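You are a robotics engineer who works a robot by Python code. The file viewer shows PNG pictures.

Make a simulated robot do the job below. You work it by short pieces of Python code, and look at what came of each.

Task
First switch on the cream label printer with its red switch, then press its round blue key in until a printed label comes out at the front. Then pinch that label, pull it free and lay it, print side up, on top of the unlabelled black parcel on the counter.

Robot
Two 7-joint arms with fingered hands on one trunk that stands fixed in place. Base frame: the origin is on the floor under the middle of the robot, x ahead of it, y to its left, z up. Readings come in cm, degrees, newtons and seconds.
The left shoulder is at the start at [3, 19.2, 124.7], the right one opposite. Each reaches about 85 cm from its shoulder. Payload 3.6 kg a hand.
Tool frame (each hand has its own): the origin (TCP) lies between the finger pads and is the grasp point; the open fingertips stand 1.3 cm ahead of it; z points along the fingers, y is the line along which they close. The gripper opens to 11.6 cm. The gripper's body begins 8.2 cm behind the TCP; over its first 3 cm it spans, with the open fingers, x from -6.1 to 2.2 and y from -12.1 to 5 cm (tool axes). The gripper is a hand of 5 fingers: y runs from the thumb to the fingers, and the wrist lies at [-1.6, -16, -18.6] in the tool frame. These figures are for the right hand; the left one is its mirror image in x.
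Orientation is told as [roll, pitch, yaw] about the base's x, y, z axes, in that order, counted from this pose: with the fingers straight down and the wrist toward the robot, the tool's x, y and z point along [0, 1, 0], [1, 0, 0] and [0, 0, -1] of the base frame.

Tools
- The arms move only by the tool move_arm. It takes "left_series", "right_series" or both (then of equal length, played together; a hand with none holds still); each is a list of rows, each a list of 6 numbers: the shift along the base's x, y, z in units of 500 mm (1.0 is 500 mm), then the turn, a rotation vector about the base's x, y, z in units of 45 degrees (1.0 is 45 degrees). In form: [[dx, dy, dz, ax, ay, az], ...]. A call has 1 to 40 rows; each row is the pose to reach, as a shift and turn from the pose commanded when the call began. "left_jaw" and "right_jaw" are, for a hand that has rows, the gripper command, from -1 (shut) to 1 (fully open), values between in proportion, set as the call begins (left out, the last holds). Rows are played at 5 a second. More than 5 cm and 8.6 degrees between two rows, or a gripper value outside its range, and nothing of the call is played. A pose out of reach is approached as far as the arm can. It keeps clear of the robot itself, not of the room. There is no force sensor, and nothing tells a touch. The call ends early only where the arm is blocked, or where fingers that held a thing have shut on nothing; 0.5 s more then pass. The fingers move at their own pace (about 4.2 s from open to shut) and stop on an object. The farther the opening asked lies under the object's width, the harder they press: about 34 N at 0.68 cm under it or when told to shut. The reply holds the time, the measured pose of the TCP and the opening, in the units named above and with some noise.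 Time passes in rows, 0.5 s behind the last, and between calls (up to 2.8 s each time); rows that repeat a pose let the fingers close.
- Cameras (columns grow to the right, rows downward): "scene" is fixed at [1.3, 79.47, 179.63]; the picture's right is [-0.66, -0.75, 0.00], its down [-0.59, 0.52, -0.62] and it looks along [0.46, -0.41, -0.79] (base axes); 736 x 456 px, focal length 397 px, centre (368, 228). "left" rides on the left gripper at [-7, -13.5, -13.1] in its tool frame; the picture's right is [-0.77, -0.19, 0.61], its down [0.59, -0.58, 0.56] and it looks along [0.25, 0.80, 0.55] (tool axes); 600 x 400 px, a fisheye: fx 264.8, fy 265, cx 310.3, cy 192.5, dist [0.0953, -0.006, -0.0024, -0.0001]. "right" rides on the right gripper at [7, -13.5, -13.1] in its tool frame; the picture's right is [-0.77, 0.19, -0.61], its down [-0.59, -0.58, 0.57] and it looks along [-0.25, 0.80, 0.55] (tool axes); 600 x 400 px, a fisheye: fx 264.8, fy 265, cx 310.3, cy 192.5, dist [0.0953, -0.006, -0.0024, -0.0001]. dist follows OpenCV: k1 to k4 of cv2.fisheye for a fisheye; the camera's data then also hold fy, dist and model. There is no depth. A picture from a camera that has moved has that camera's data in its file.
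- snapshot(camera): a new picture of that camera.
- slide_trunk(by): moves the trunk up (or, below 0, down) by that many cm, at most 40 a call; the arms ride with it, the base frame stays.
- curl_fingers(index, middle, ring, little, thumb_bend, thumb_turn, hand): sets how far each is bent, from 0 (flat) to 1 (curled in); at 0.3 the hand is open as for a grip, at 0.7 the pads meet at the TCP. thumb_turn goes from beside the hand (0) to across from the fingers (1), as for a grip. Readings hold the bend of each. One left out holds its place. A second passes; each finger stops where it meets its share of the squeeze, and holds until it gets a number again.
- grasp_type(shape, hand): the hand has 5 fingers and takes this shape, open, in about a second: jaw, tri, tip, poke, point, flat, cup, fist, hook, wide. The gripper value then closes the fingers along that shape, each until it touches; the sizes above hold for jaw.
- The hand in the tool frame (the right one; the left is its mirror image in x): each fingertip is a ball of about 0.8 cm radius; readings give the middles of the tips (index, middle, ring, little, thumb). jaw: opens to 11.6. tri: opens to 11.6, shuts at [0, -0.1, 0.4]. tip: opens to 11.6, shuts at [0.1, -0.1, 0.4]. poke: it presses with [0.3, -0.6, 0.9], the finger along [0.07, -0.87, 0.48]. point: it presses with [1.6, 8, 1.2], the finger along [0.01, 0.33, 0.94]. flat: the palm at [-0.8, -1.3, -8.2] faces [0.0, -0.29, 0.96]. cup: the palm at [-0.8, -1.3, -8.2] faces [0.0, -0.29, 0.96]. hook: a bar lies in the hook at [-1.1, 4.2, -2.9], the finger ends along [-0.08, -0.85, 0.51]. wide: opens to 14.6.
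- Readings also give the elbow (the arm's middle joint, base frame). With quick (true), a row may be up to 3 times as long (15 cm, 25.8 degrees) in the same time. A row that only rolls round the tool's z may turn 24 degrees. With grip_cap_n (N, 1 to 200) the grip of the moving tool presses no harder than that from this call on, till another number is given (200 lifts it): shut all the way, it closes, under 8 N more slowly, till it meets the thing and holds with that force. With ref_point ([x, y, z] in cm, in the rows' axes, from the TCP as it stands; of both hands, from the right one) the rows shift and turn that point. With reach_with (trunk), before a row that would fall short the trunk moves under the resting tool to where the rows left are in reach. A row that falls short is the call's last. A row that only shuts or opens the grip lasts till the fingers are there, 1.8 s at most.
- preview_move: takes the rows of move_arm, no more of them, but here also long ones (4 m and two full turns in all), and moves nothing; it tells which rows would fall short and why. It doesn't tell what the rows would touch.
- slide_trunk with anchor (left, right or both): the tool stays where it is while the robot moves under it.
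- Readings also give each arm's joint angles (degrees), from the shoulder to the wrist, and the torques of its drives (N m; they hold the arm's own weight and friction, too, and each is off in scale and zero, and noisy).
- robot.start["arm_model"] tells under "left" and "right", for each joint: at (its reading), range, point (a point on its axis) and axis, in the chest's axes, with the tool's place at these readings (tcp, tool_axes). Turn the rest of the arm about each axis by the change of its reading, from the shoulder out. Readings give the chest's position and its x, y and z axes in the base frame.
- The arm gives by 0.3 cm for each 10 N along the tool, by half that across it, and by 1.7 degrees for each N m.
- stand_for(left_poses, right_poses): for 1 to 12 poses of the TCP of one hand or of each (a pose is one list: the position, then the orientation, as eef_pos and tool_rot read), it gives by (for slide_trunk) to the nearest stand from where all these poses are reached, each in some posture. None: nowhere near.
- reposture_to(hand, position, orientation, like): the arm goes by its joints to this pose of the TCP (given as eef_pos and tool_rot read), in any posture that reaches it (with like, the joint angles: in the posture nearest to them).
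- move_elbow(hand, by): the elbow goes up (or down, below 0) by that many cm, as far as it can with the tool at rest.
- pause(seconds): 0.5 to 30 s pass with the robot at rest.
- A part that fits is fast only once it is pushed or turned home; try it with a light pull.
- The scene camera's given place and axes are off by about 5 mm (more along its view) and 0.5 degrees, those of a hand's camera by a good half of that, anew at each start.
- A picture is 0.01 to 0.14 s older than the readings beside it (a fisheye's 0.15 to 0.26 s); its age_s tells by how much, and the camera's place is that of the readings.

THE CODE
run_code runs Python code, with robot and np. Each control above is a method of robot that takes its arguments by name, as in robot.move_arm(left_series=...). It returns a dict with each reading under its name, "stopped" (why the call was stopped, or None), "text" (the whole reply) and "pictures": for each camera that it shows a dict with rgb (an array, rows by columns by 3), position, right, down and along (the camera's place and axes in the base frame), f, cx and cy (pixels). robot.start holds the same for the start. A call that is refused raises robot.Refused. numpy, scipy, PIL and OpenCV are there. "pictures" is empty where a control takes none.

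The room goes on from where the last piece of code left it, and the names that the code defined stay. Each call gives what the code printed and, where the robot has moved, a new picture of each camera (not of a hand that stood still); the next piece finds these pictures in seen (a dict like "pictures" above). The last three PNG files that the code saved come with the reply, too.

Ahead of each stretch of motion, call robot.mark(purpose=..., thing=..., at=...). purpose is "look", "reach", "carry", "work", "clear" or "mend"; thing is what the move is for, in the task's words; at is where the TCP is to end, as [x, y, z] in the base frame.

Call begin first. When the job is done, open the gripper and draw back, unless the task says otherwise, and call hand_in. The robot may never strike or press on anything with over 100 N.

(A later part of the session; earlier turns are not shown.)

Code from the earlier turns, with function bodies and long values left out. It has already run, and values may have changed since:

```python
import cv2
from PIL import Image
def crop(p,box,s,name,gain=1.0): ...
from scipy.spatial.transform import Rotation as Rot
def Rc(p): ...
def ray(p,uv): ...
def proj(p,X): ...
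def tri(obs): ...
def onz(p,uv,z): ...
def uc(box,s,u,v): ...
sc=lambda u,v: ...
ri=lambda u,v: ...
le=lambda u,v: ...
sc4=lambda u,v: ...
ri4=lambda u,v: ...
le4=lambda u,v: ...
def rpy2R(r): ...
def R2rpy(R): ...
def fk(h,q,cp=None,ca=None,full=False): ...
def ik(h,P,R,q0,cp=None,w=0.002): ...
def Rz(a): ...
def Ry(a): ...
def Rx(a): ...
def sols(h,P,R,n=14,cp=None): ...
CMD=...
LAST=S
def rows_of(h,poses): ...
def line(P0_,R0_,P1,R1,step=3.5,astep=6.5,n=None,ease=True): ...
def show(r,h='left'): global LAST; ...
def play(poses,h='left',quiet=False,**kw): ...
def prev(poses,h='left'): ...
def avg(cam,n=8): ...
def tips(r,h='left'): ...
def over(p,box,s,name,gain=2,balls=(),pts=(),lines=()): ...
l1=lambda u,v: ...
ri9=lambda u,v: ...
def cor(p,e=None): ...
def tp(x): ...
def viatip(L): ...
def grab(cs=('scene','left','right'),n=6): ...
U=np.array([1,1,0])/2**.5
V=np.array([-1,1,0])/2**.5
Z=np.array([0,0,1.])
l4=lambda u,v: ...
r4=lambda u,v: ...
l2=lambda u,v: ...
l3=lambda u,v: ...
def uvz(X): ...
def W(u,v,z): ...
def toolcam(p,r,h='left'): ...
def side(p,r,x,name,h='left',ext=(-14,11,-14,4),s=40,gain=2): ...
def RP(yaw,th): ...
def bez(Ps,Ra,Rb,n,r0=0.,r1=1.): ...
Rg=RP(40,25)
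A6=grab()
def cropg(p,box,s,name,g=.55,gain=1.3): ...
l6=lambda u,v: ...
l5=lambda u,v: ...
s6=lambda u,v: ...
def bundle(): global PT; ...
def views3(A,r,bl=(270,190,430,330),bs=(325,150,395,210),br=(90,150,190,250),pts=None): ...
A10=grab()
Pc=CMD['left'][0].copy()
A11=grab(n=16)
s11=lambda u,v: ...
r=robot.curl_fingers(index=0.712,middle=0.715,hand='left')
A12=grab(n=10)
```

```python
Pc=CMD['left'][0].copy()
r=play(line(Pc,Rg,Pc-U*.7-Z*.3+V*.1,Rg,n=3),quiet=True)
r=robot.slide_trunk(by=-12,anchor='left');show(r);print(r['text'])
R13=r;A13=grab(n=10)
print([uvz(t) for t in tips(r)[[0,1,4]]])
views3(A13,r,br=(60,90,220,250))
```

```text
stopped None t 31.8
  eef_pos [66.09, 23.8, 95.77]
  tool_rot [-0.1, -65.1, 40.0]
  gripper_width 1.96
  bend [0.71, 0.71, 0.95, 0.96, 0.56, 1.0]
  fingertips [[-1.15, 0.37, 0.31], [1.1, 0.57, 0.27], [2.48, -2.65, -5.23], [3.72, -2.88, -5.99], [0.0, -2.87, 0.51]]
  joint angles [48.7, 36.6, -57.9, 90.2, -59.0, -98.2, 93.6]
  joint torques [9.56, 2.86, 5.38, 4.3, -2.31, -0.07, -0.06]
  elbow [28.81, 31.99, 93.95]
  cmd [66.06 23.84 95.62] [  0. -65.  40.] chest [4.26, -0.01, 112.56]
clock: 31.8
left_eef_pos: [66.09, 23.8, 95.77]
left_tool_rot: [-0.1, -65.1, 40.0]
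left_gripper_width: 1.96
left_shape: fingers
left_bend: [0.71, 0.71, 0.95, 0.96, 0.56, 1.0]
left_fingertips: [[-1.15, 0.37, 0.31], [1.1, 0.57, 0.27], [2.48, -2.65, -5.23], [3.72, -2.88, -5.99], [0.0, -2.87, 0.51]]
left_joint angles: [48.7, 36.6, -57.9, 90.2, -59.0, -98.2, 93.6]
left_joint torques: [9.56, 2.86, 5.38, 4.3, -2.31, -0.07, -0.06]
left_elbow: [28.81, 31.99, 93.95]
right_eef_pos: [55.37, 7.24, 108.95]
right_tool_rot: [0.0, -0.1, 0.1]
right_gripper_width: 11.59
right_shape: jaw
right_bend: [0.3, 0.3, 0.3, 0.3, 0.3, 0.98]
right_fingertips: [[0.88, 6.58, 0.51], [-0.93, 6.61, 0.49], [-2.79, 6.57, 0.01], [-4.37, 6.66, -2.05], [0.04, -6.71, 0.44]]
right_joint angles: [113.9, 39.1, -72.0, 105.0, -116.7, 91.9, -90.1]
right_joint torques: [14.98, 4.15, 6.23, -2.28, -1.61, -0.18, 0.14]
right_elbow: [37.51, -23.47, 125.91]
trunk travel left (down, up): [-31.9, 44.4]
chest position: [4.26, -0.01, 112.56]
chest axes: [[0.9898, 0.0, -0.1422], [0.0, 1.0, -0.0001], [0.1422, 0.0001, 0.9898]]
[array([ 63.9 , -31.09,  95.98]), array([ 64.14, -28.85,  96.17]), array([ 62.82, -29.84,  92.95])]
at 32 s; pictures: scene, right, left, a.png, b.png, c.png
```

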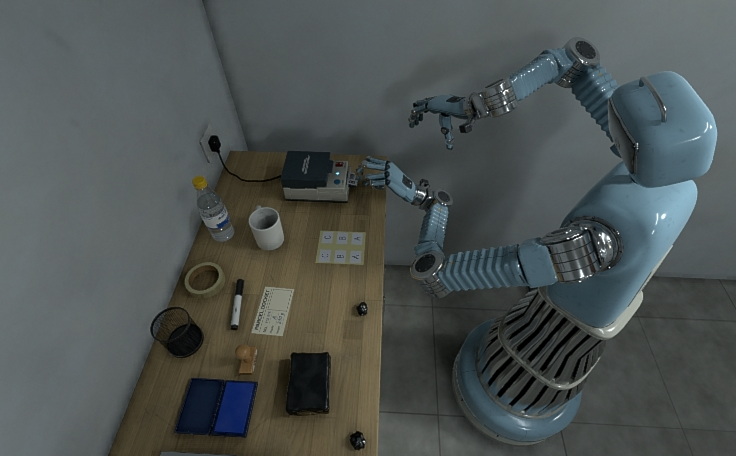

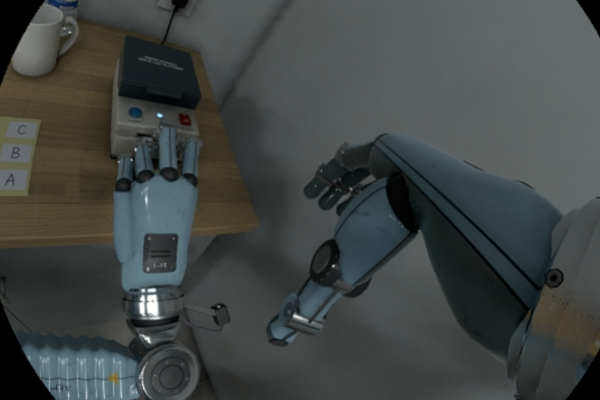

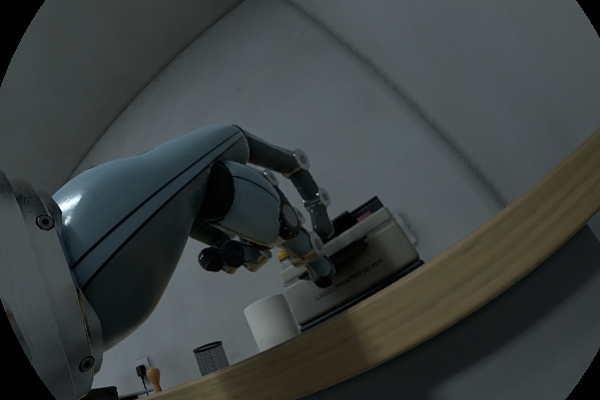

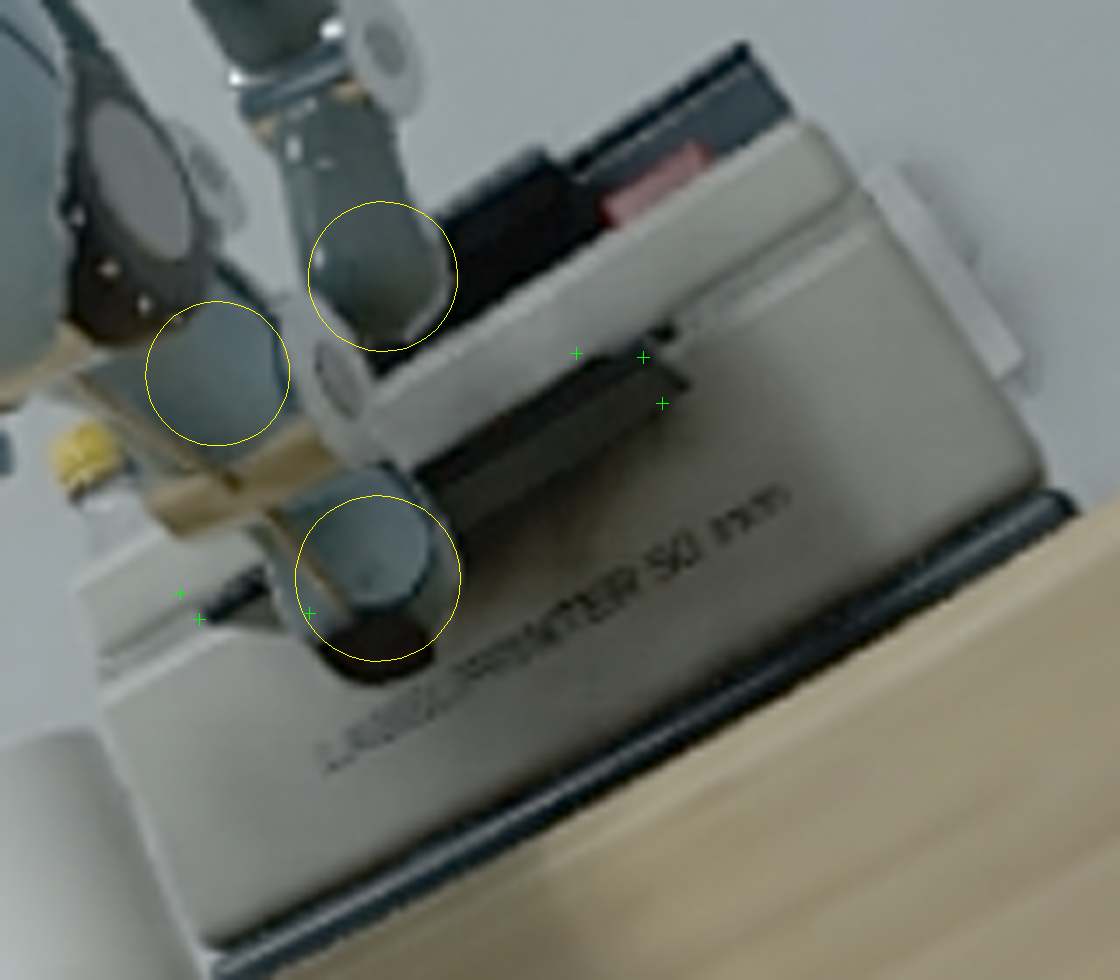

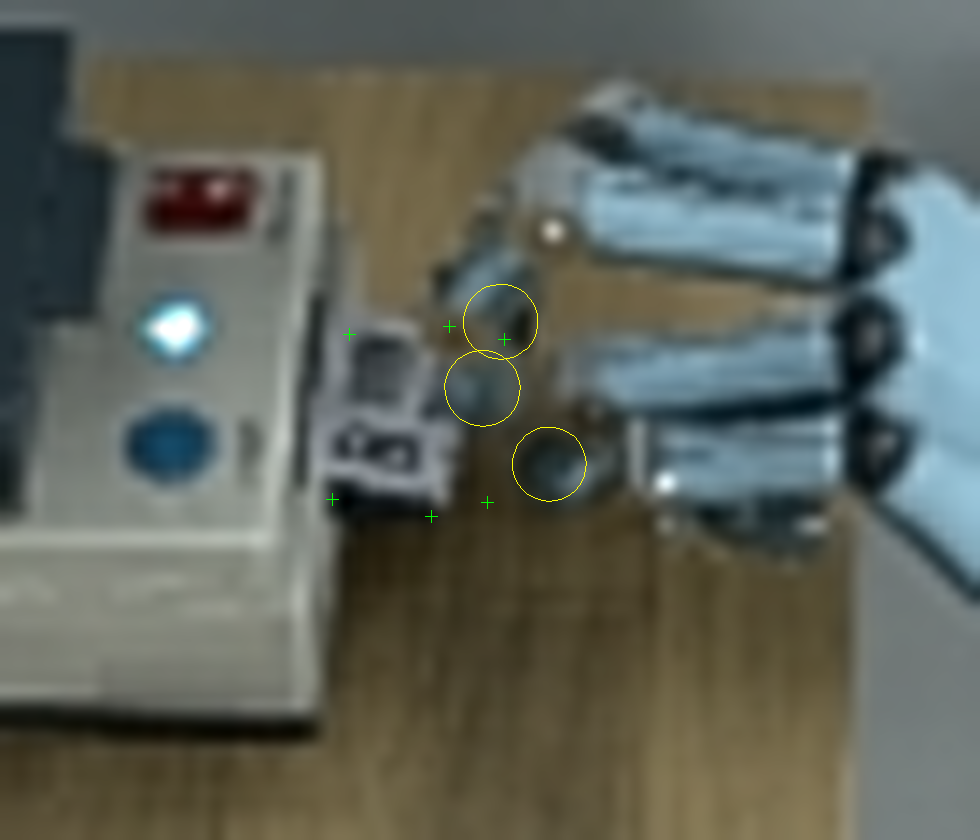

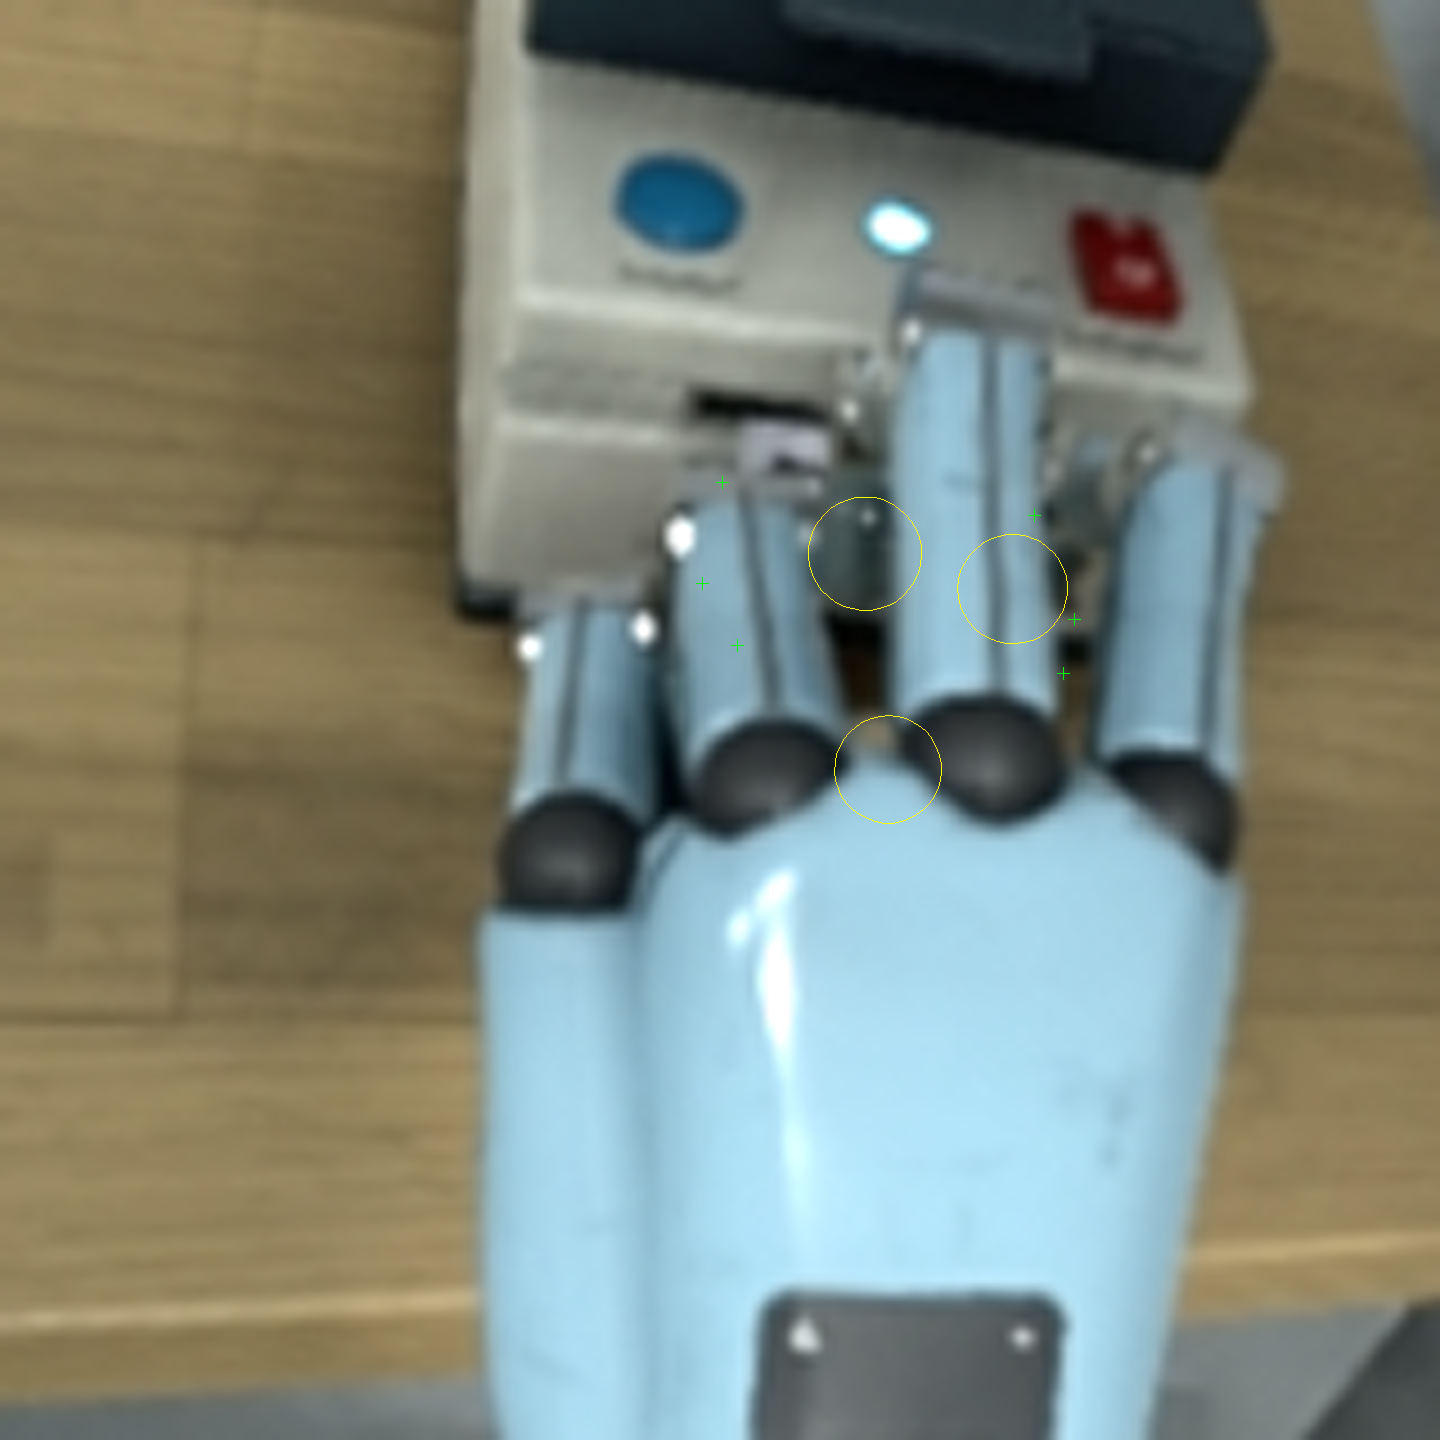

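```python
def Ru(a): return Rot.from_rotvec(np.radians(a)*U).as_matrix()
FM=np.mean(np.array(LAST['left_fingertips'])[:2],0)
Rd=Ru(-4.6)@RP(46,25)
def fm(u,v,z,R): return (W(u,v,z)-R@FM,R)
print([uvz(Rd@t) for t in np.array(LAST['left_fingertips'])[[0,1,4]]])
robot.mark(purpose='mend',thing='printed label',at=fm(65.3,-30.1,94.62,Rd)[0].tolist())
path=line(*CMD['left'],*fm(66.3,-30.15,95.65,Rd),n=6)
path+=[fm(66.33,-30.15,z,Rd) for z in (95.3,95.05,94.88)]
path+=[fm(u,-30.15,z,Rd) for u,z in [(66.2,94.82),(66.0,94.75),(65.8,94.68),(65.6,94.62)]]
r=play(path)
R14=r;A14=grab(n=10)
print([uvz(t) for t in tips(r)[[0,1,4]]])
views3(A14,r,br=(110,100,210,200))
```

```text
[array([ 0.46, -1.12,  0.3 ]), array([0.47, 1.14, 0.31]), array([-0.75, -0.24, -2.81])]
stopped None t 34.9
  eef_pos [67.38, 24.78, 94.55]
  tool_rot [-11.6, -65.0, 56.2]
  gripper_width 1.67
  bend [0.71, 0.69, 0.95, 0.96, 0.66, 1.0]
  fingertips [[-1.04, 0.5, 0.39], [0.91, 0.86, 0.45], [2.48, -2.65, -5.23], [3.72, -2.88, -5.99], [0.04, -2.5, 0.64]]
  joint angles [50.6, 30.1, -55.6, 78.2, -60.5, -100.5, 99.1]
  joint torques [8.07, 1.9, 3.96, 3.41, 0.0, 0.08, -0.18]
  elbow [30.37, 28.63, 93.54]
  cmd [67.38 24.74 94.32] [-10.75 -64.53  55.73] chest [4.22, -0.03, 112.57]
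[array([ 65.74, -31.13,  94.93]), array([ 65.92, -29.16,  95.07]), array([ 64.71, -30.3 ,  92.02])]
at 35 s; pictures: scene, left, a.png, b.png, c.png
```

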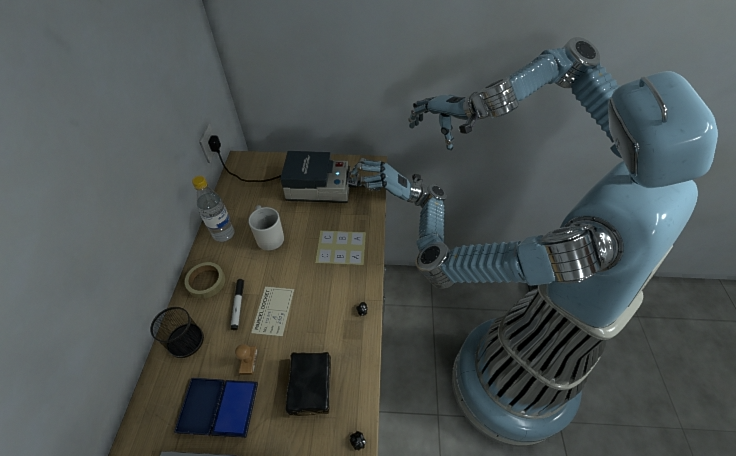

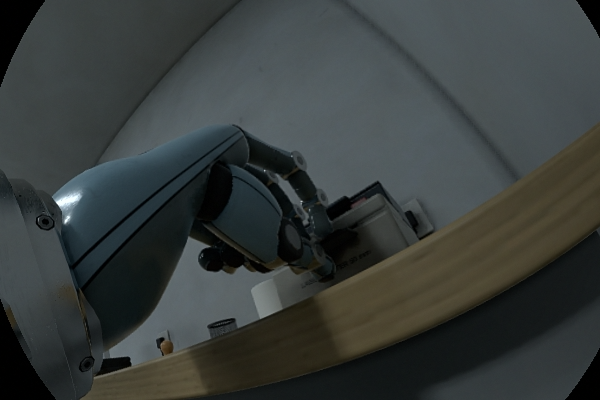

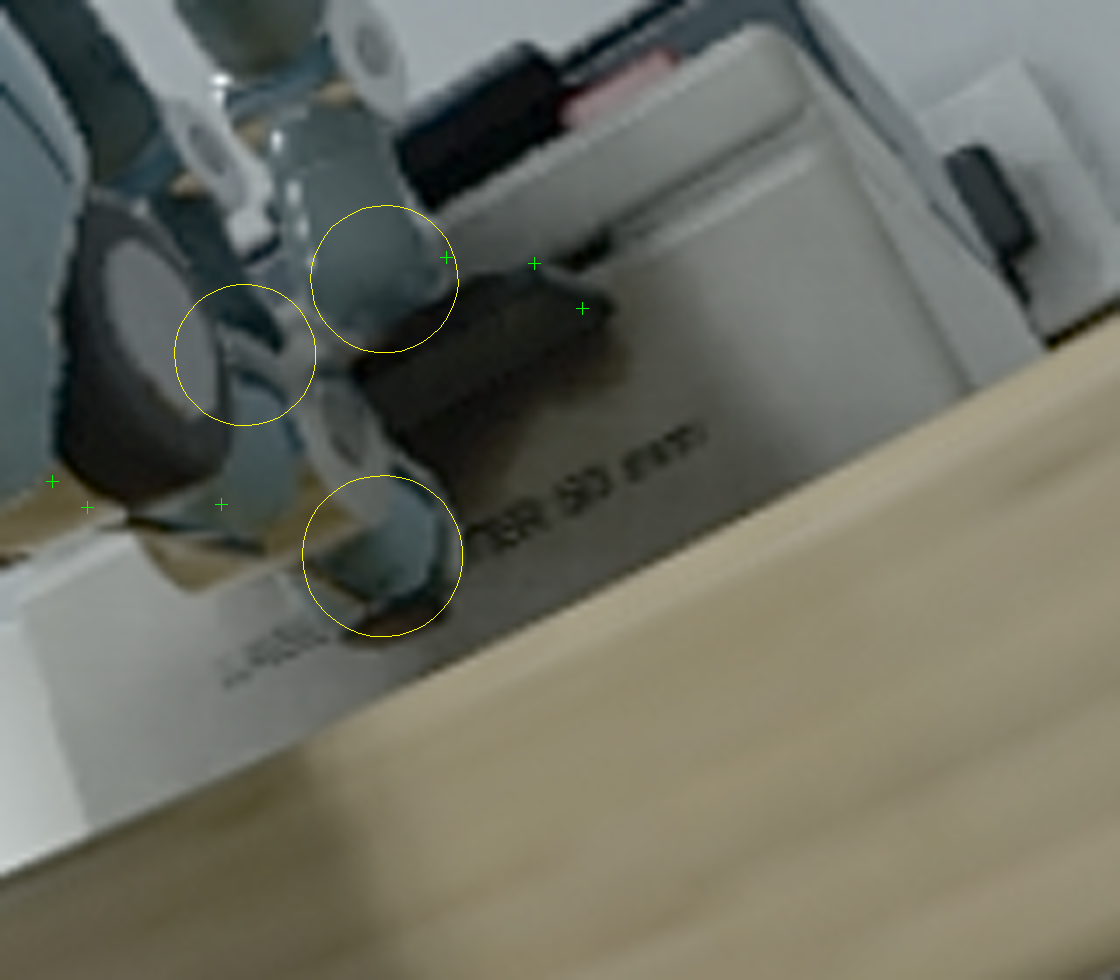

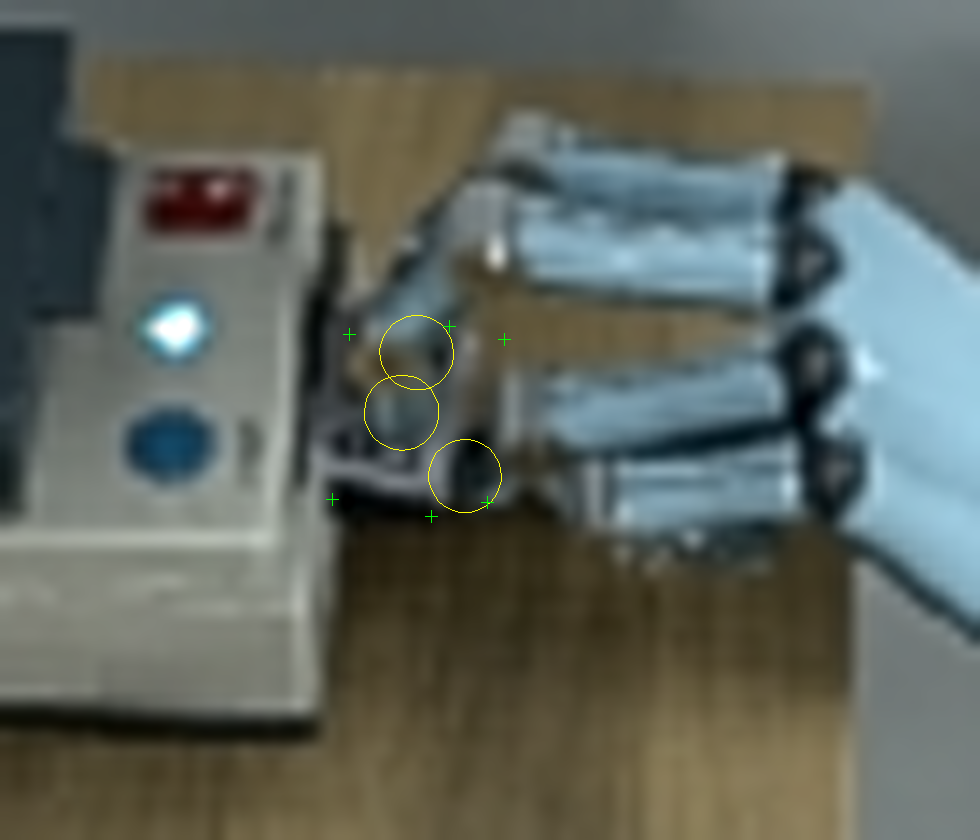

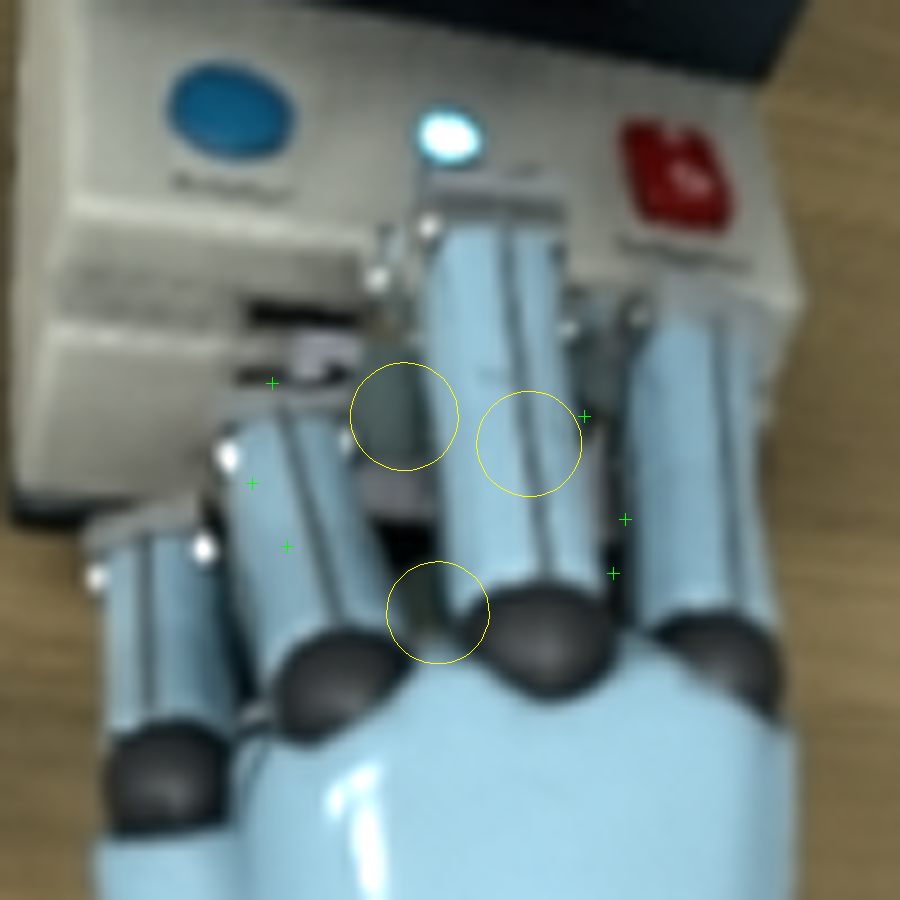

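```python
def multi(ps,box,s,name,g=.6,gain=1.5,cols=None):
    ims=[cv2.resize((255*np.clip(gain*p['rgb'][box[1]:box[3],box[0]:box[2]]/255.,0,1)**g).astype(np.uint8),None,fx=s,fy=s,interpolation=cv2.INTER_CUBIC) for p in ps]
    cols=cols or len(ims)
    Image.fromarray(np.vstack([np.hstack(ims[i:i+cols]) for i in range(0,len(ims),cols)])).save(name)
A14=grab(n=20)
multi([A6['scene'],A10['scene'],A13['scene'],A14['scene']],(340,165,372,195),18,'a.png',cols=2)
multi([A14['left']],(275,205,375,290),12,'b.png',g=.5,gain=2.5)
multi([A13['right'],A14['right']],(130,122,190,165),12,'c.png')
```

```text
at 35 s; pictures: a.png, b.png, c.png
```

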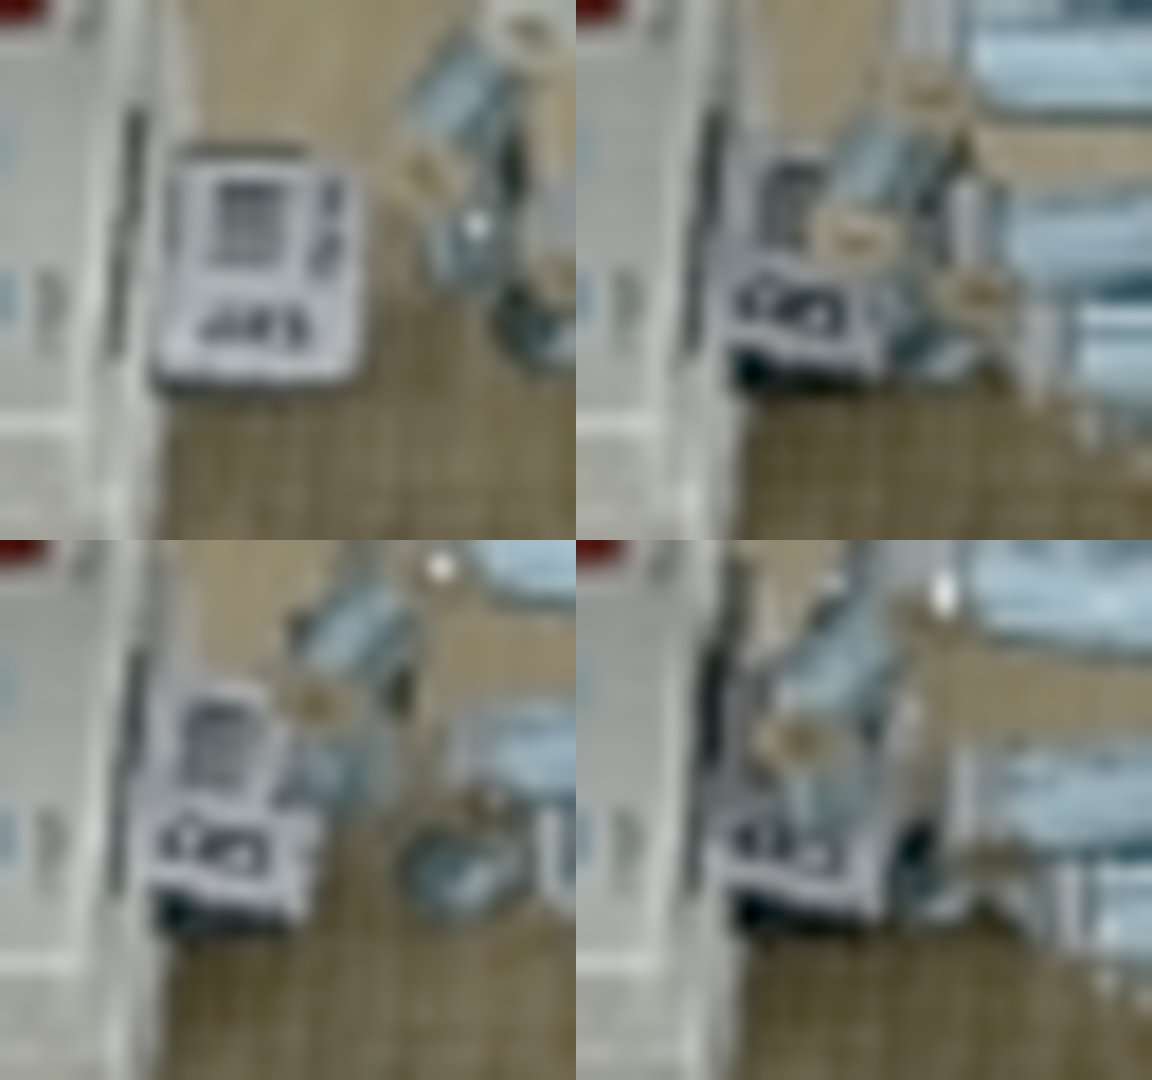

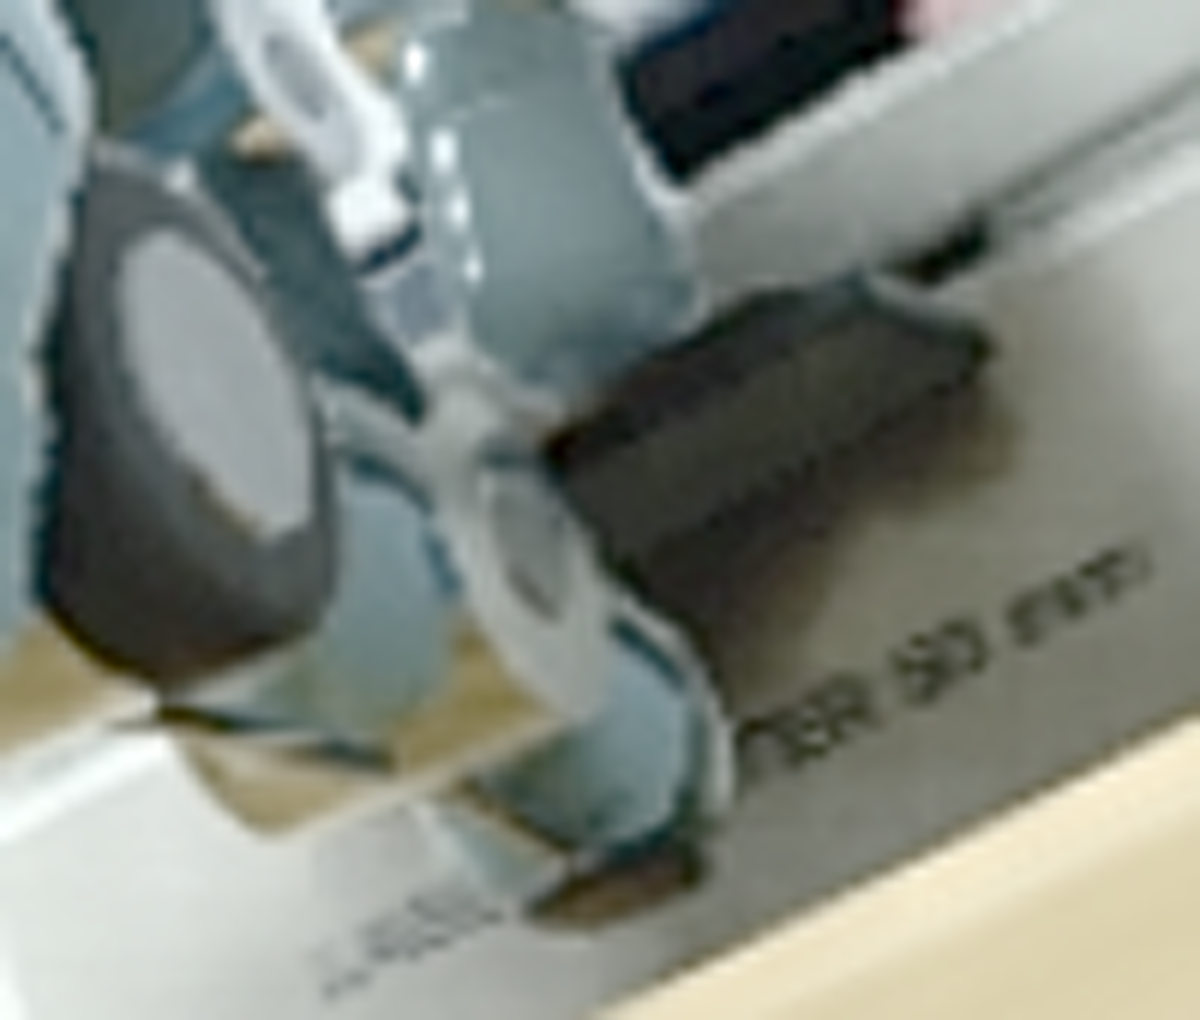

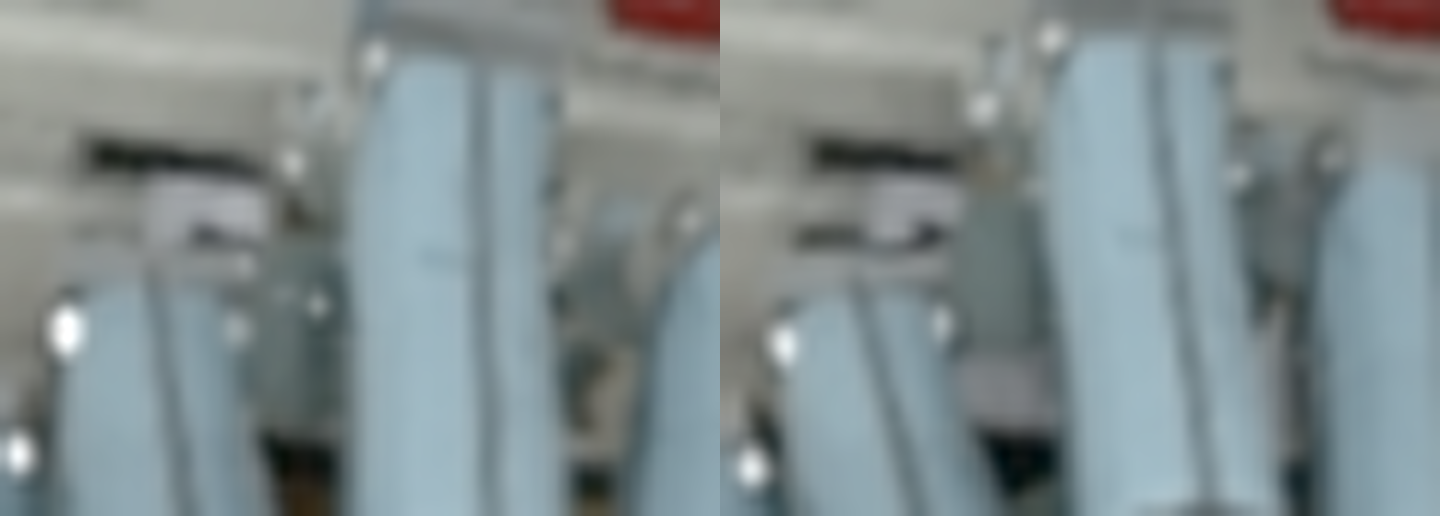

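```python
r=play([fm(u,-30.15,z,Rd) for u,z in [(65.5,94.67),(65.38,94.70),(65.26,94.70),(65.15,94.69)]])
R15=r;A15=grab(n=12)
print([uvz(t) for t in tips(r)[[0,1,4]]])
multi([A13['scene'],A15['scene']],(340,165,372,195),18,'a.png',cols=2)
multi([A15['left']],(275,205,375,290),12,'b.png',g=.5,gain=2.5)
multi([A14['right'],A15['right']],(130,122,190,165),12,'c.png')
```

```text
stopped None t 36.3
  eef_pos [66.89, 24.4, 94.64]
  tool_rot [-11.3, -64.8, 56.1]
  gripper_width 1.31
  bend [0.71, 0.7, 0.95, 0.96, 0.63, 1.0]
  fingertips [[-1.0, 0.53, 0.38], [0.99, 0.79, 0.41], [2.48, -2.65, -5.23], [3.72, -2.88, -5.99], [-0.08, -2.21, 0.64]]
  joint angles [50.4, 29.9, -55.7, 79.0, -60.8, -101.1, 98.5]
  joint torques [8.33, 1.92, 4.35, 4.42, -0.79, -0.01, -0.13]
  elbow [30.33, 28.78, 93.12]
  cmd [67.07 24.42 94.39] [-10.75 -64.53  55.73] chest [4.24, -0.02, 112.56]
[array([ 65.13, -31.01,  95.04]), array([ 65.24, -29.  ,  95.1 ]), array([ 64.21, -30.32,  92.38])]
at 37 s; pictures: scene, left, a.png, b.png, c.png
```

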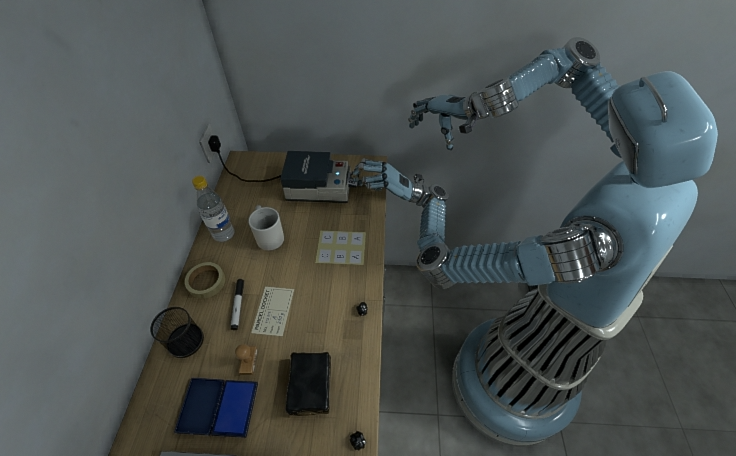

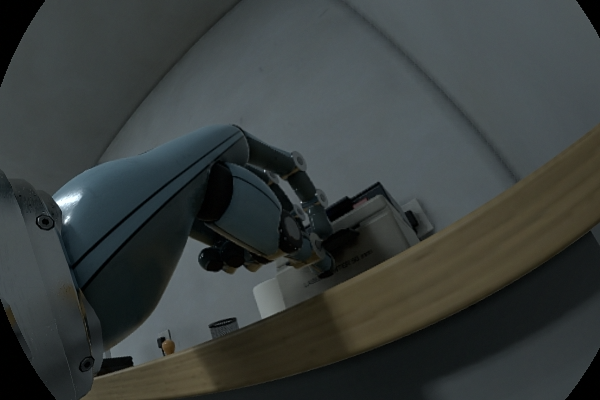

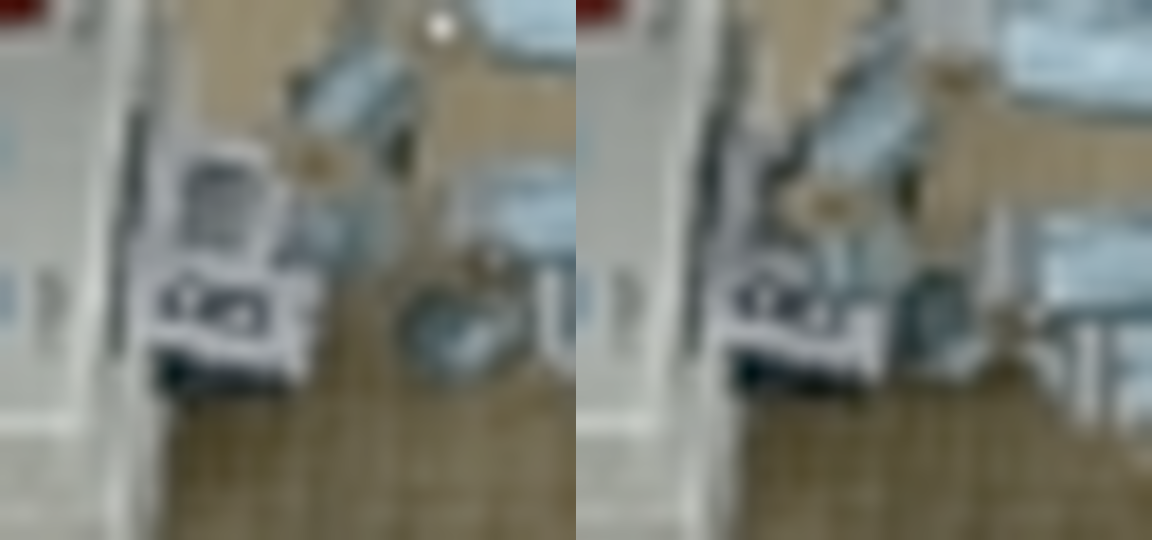

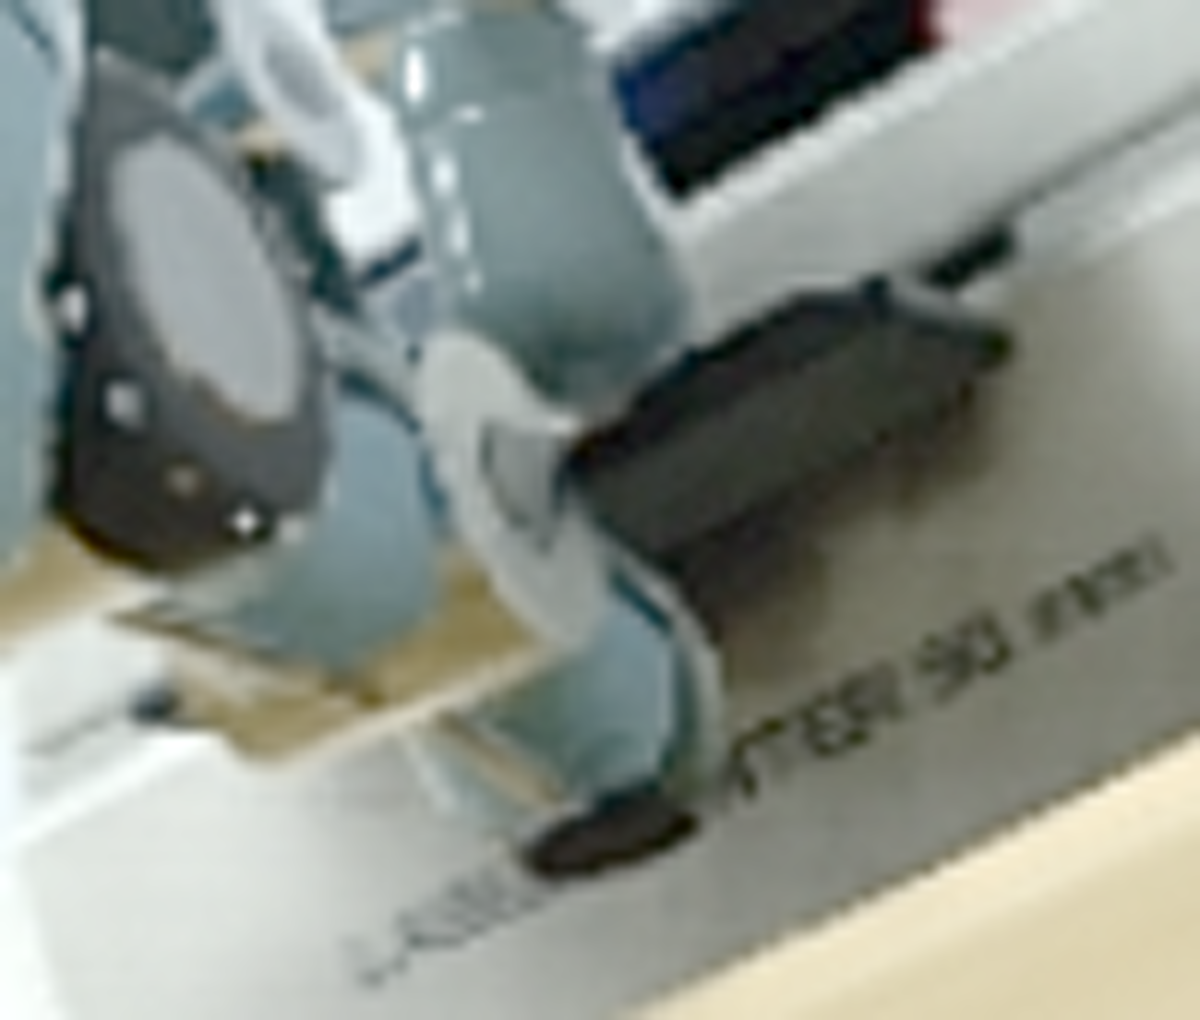

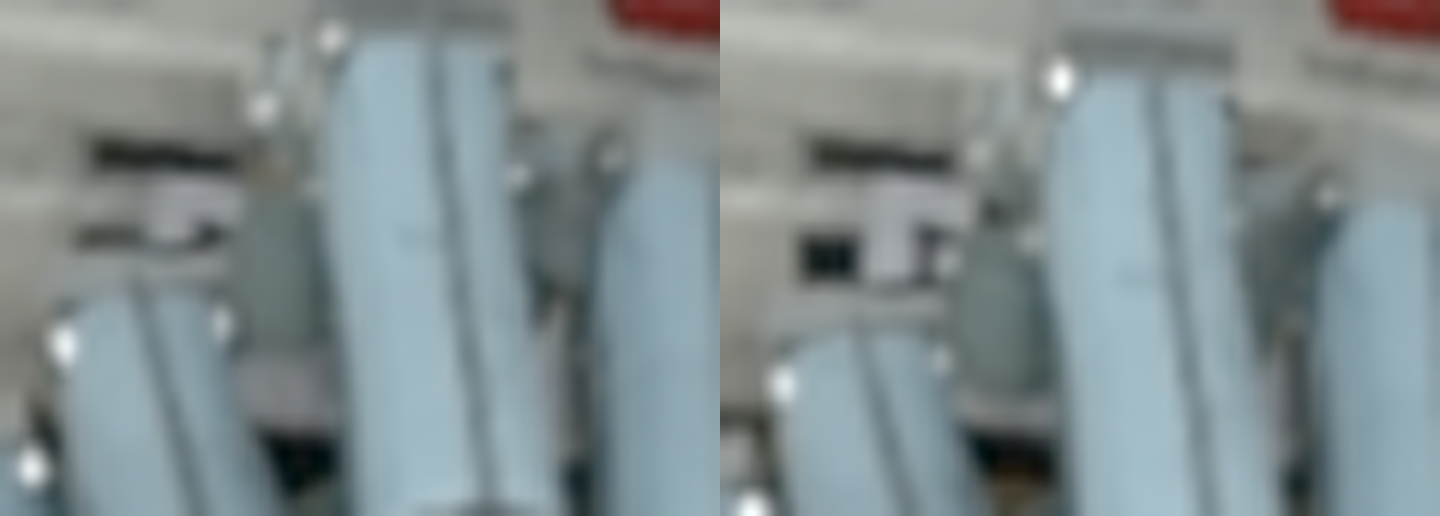

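```python
def jac(r,pt):
    q=np.array(r['left_joint angles']);J=[]
    for i in range(7):
        d=np.zeros(7);d[i]=.01
        a,Ta=fk('left',q+d,r['chest position'],r['chest axes']);b,Tb=fk('left',q-d,r['chest position'],r['chest axes'])
        J.append((a+Ta@pt-b-Tb@pt)/np.radians(.02)/100)
    return np.array(J)
for r in (R14,R15):
    J=jac(r,FM)@np.array([U,V,Z]).T;dt=np.array(r['left_joint torques'])-np.array(R13['left_joint torques'])
    print(J.T,dt,'F',-np.linalg.lstsq(J,dt,rcond=None)[0])
multi([A13['left'],A14['left'],A15['left'],A11['left']],(170,130,370,310),3,'a.png',g=.5,gain=2,cols=2)
```

```text
[[ 0.01  0.37  0.2  -0.22  0.07 -0.   -0.01]
 [-0.28  0.36  0.16 -0.18  0.03 -0.25 -0.03]
 [ 0.58  0.18  0.2   0.14 -0.24 -0.02  0.02]] [-1.49 -0.96 -1.42 -0.89  2.31  0.15 -0.12] F [-2.89  3.11  5.07]
[[ 0.01  0.36  0.2  -0.22  0.07 -0.   -0.01]
 [-0.27  0.36  0.16 -0.17  0.02 -0.25 -0.03]
 [ 0.58  0.18  0.2   0.14 -0.24 -0.02  0.02]] [-1.23 -0.94 -1.03  0.12  1.52  0.06 -0.07] F [0.05 1.36 3.21]
at 37 s; pictures: a.png
```

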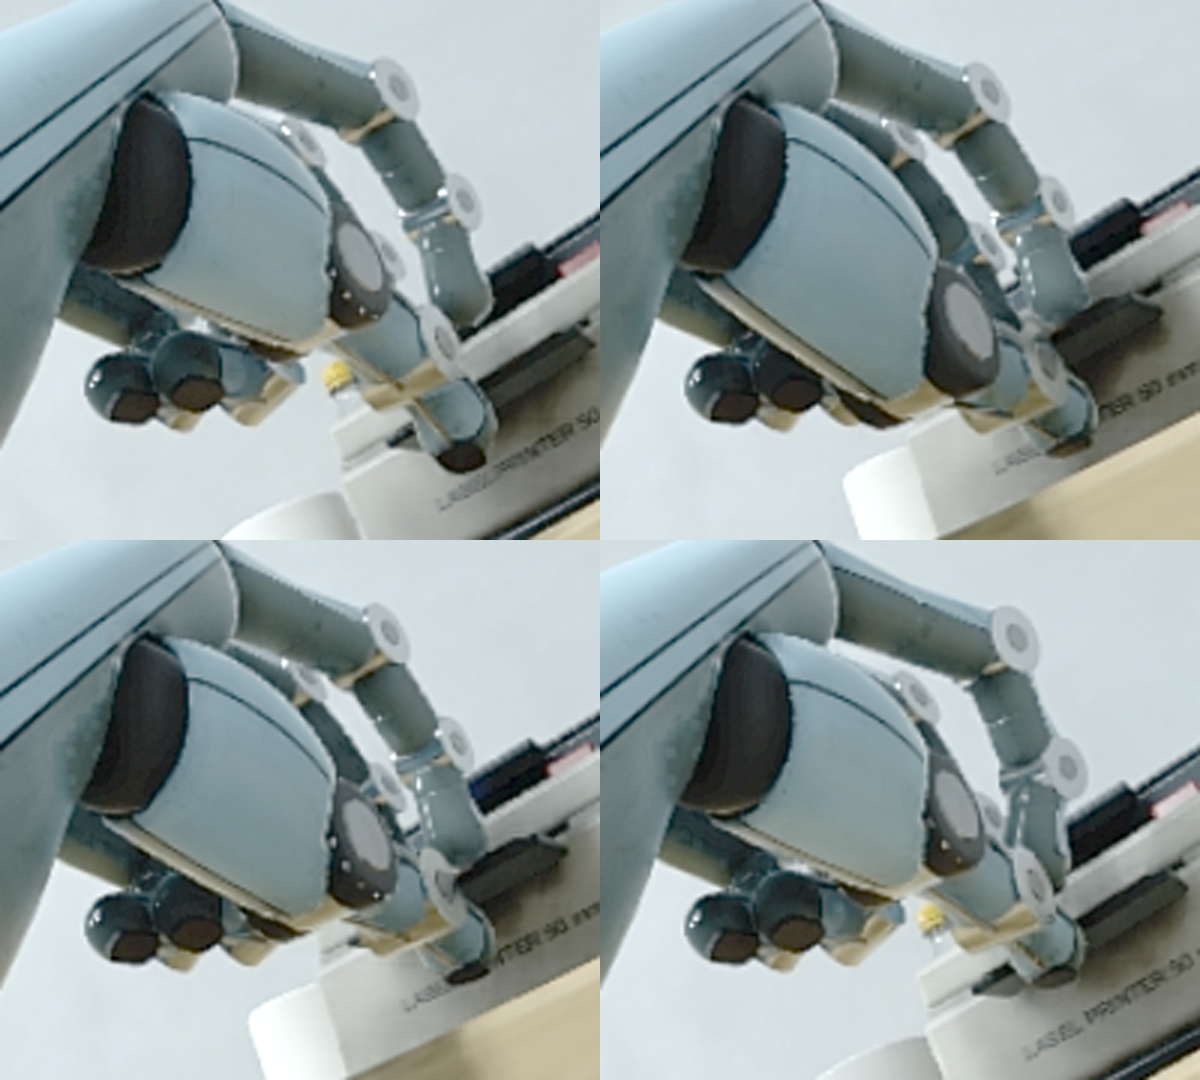

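```python
print('near edge',uvz(onz(cor(A15['right']),(153.0,156.9),94.03)))
TH=np.array([0,-2.7,0.55])
def th(u,v,z,R,T=None): return (W(u,v,z)-R@(TH if T is None else T),R)
print('cmd thumb',uvz(CMD['left'][0]+Rd@TH))
robot.mark(purpose='mend',thing='printed label',at=th(65.7,-30.2,95.25,Rd)[0].tolist())
r=play([th(u,v,z,Rd) for u,v,z in [(64.05,-30.35,92.1),(64.12,-30.27,92.5),(64.2,-30.2,92.8)]])
R16=r;A16=grab(n=12)
print([uvz(t) for t in tips(r)[[0,1,4]]])
SH=[PT[k] for k in ['shelfL','shelfR','slotR','lidFR']]
views3(A16,r,br=(110,100,210,200),pts=SH)
```

```text
near edge [ 64.85 -29.11  94.03]
cmd thumb [ 64.05 -30.38  91.72]
stopped None t 37.9
  eef_pos [67.02, 24.64, 95.38]
  tool_rot [-10.6, -64.6, 55.5]
  gripper_width 0.75
  bend [0.72, 0.71, 0.95, 0.96, 0.7, 1.0]
  fingertips [[-0.75, 0.19, 0.26], [1.0, 0.66, 0.29], [2.48, -2.65, -5.23], [3.72, -2.88, -5.99], [-0.18, -1.91, 0.6]]
  joint angles [50.5, 31.0, -55.1, 81.0, -60.2, -100.9, 96.8]
  joint torques [10.77, 3.03, 5.58, 4.5, -2.43, -0.17, -0.14]
  elbow [30.12, 29.32, 93.74]
  cmd [67.05 24.66 95.47] [-10.75 -64.53  55.73] chest [4.28, -0.02, 112.56]
[array([ 65.14, -30.7 ,  95.5 ]), array([ 65.34, -28.92,  95.78]), array([ 64.55, -30.31,  93.42])]
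at 38 s; pictures: scene, left, a.png, b.png, c.png
```

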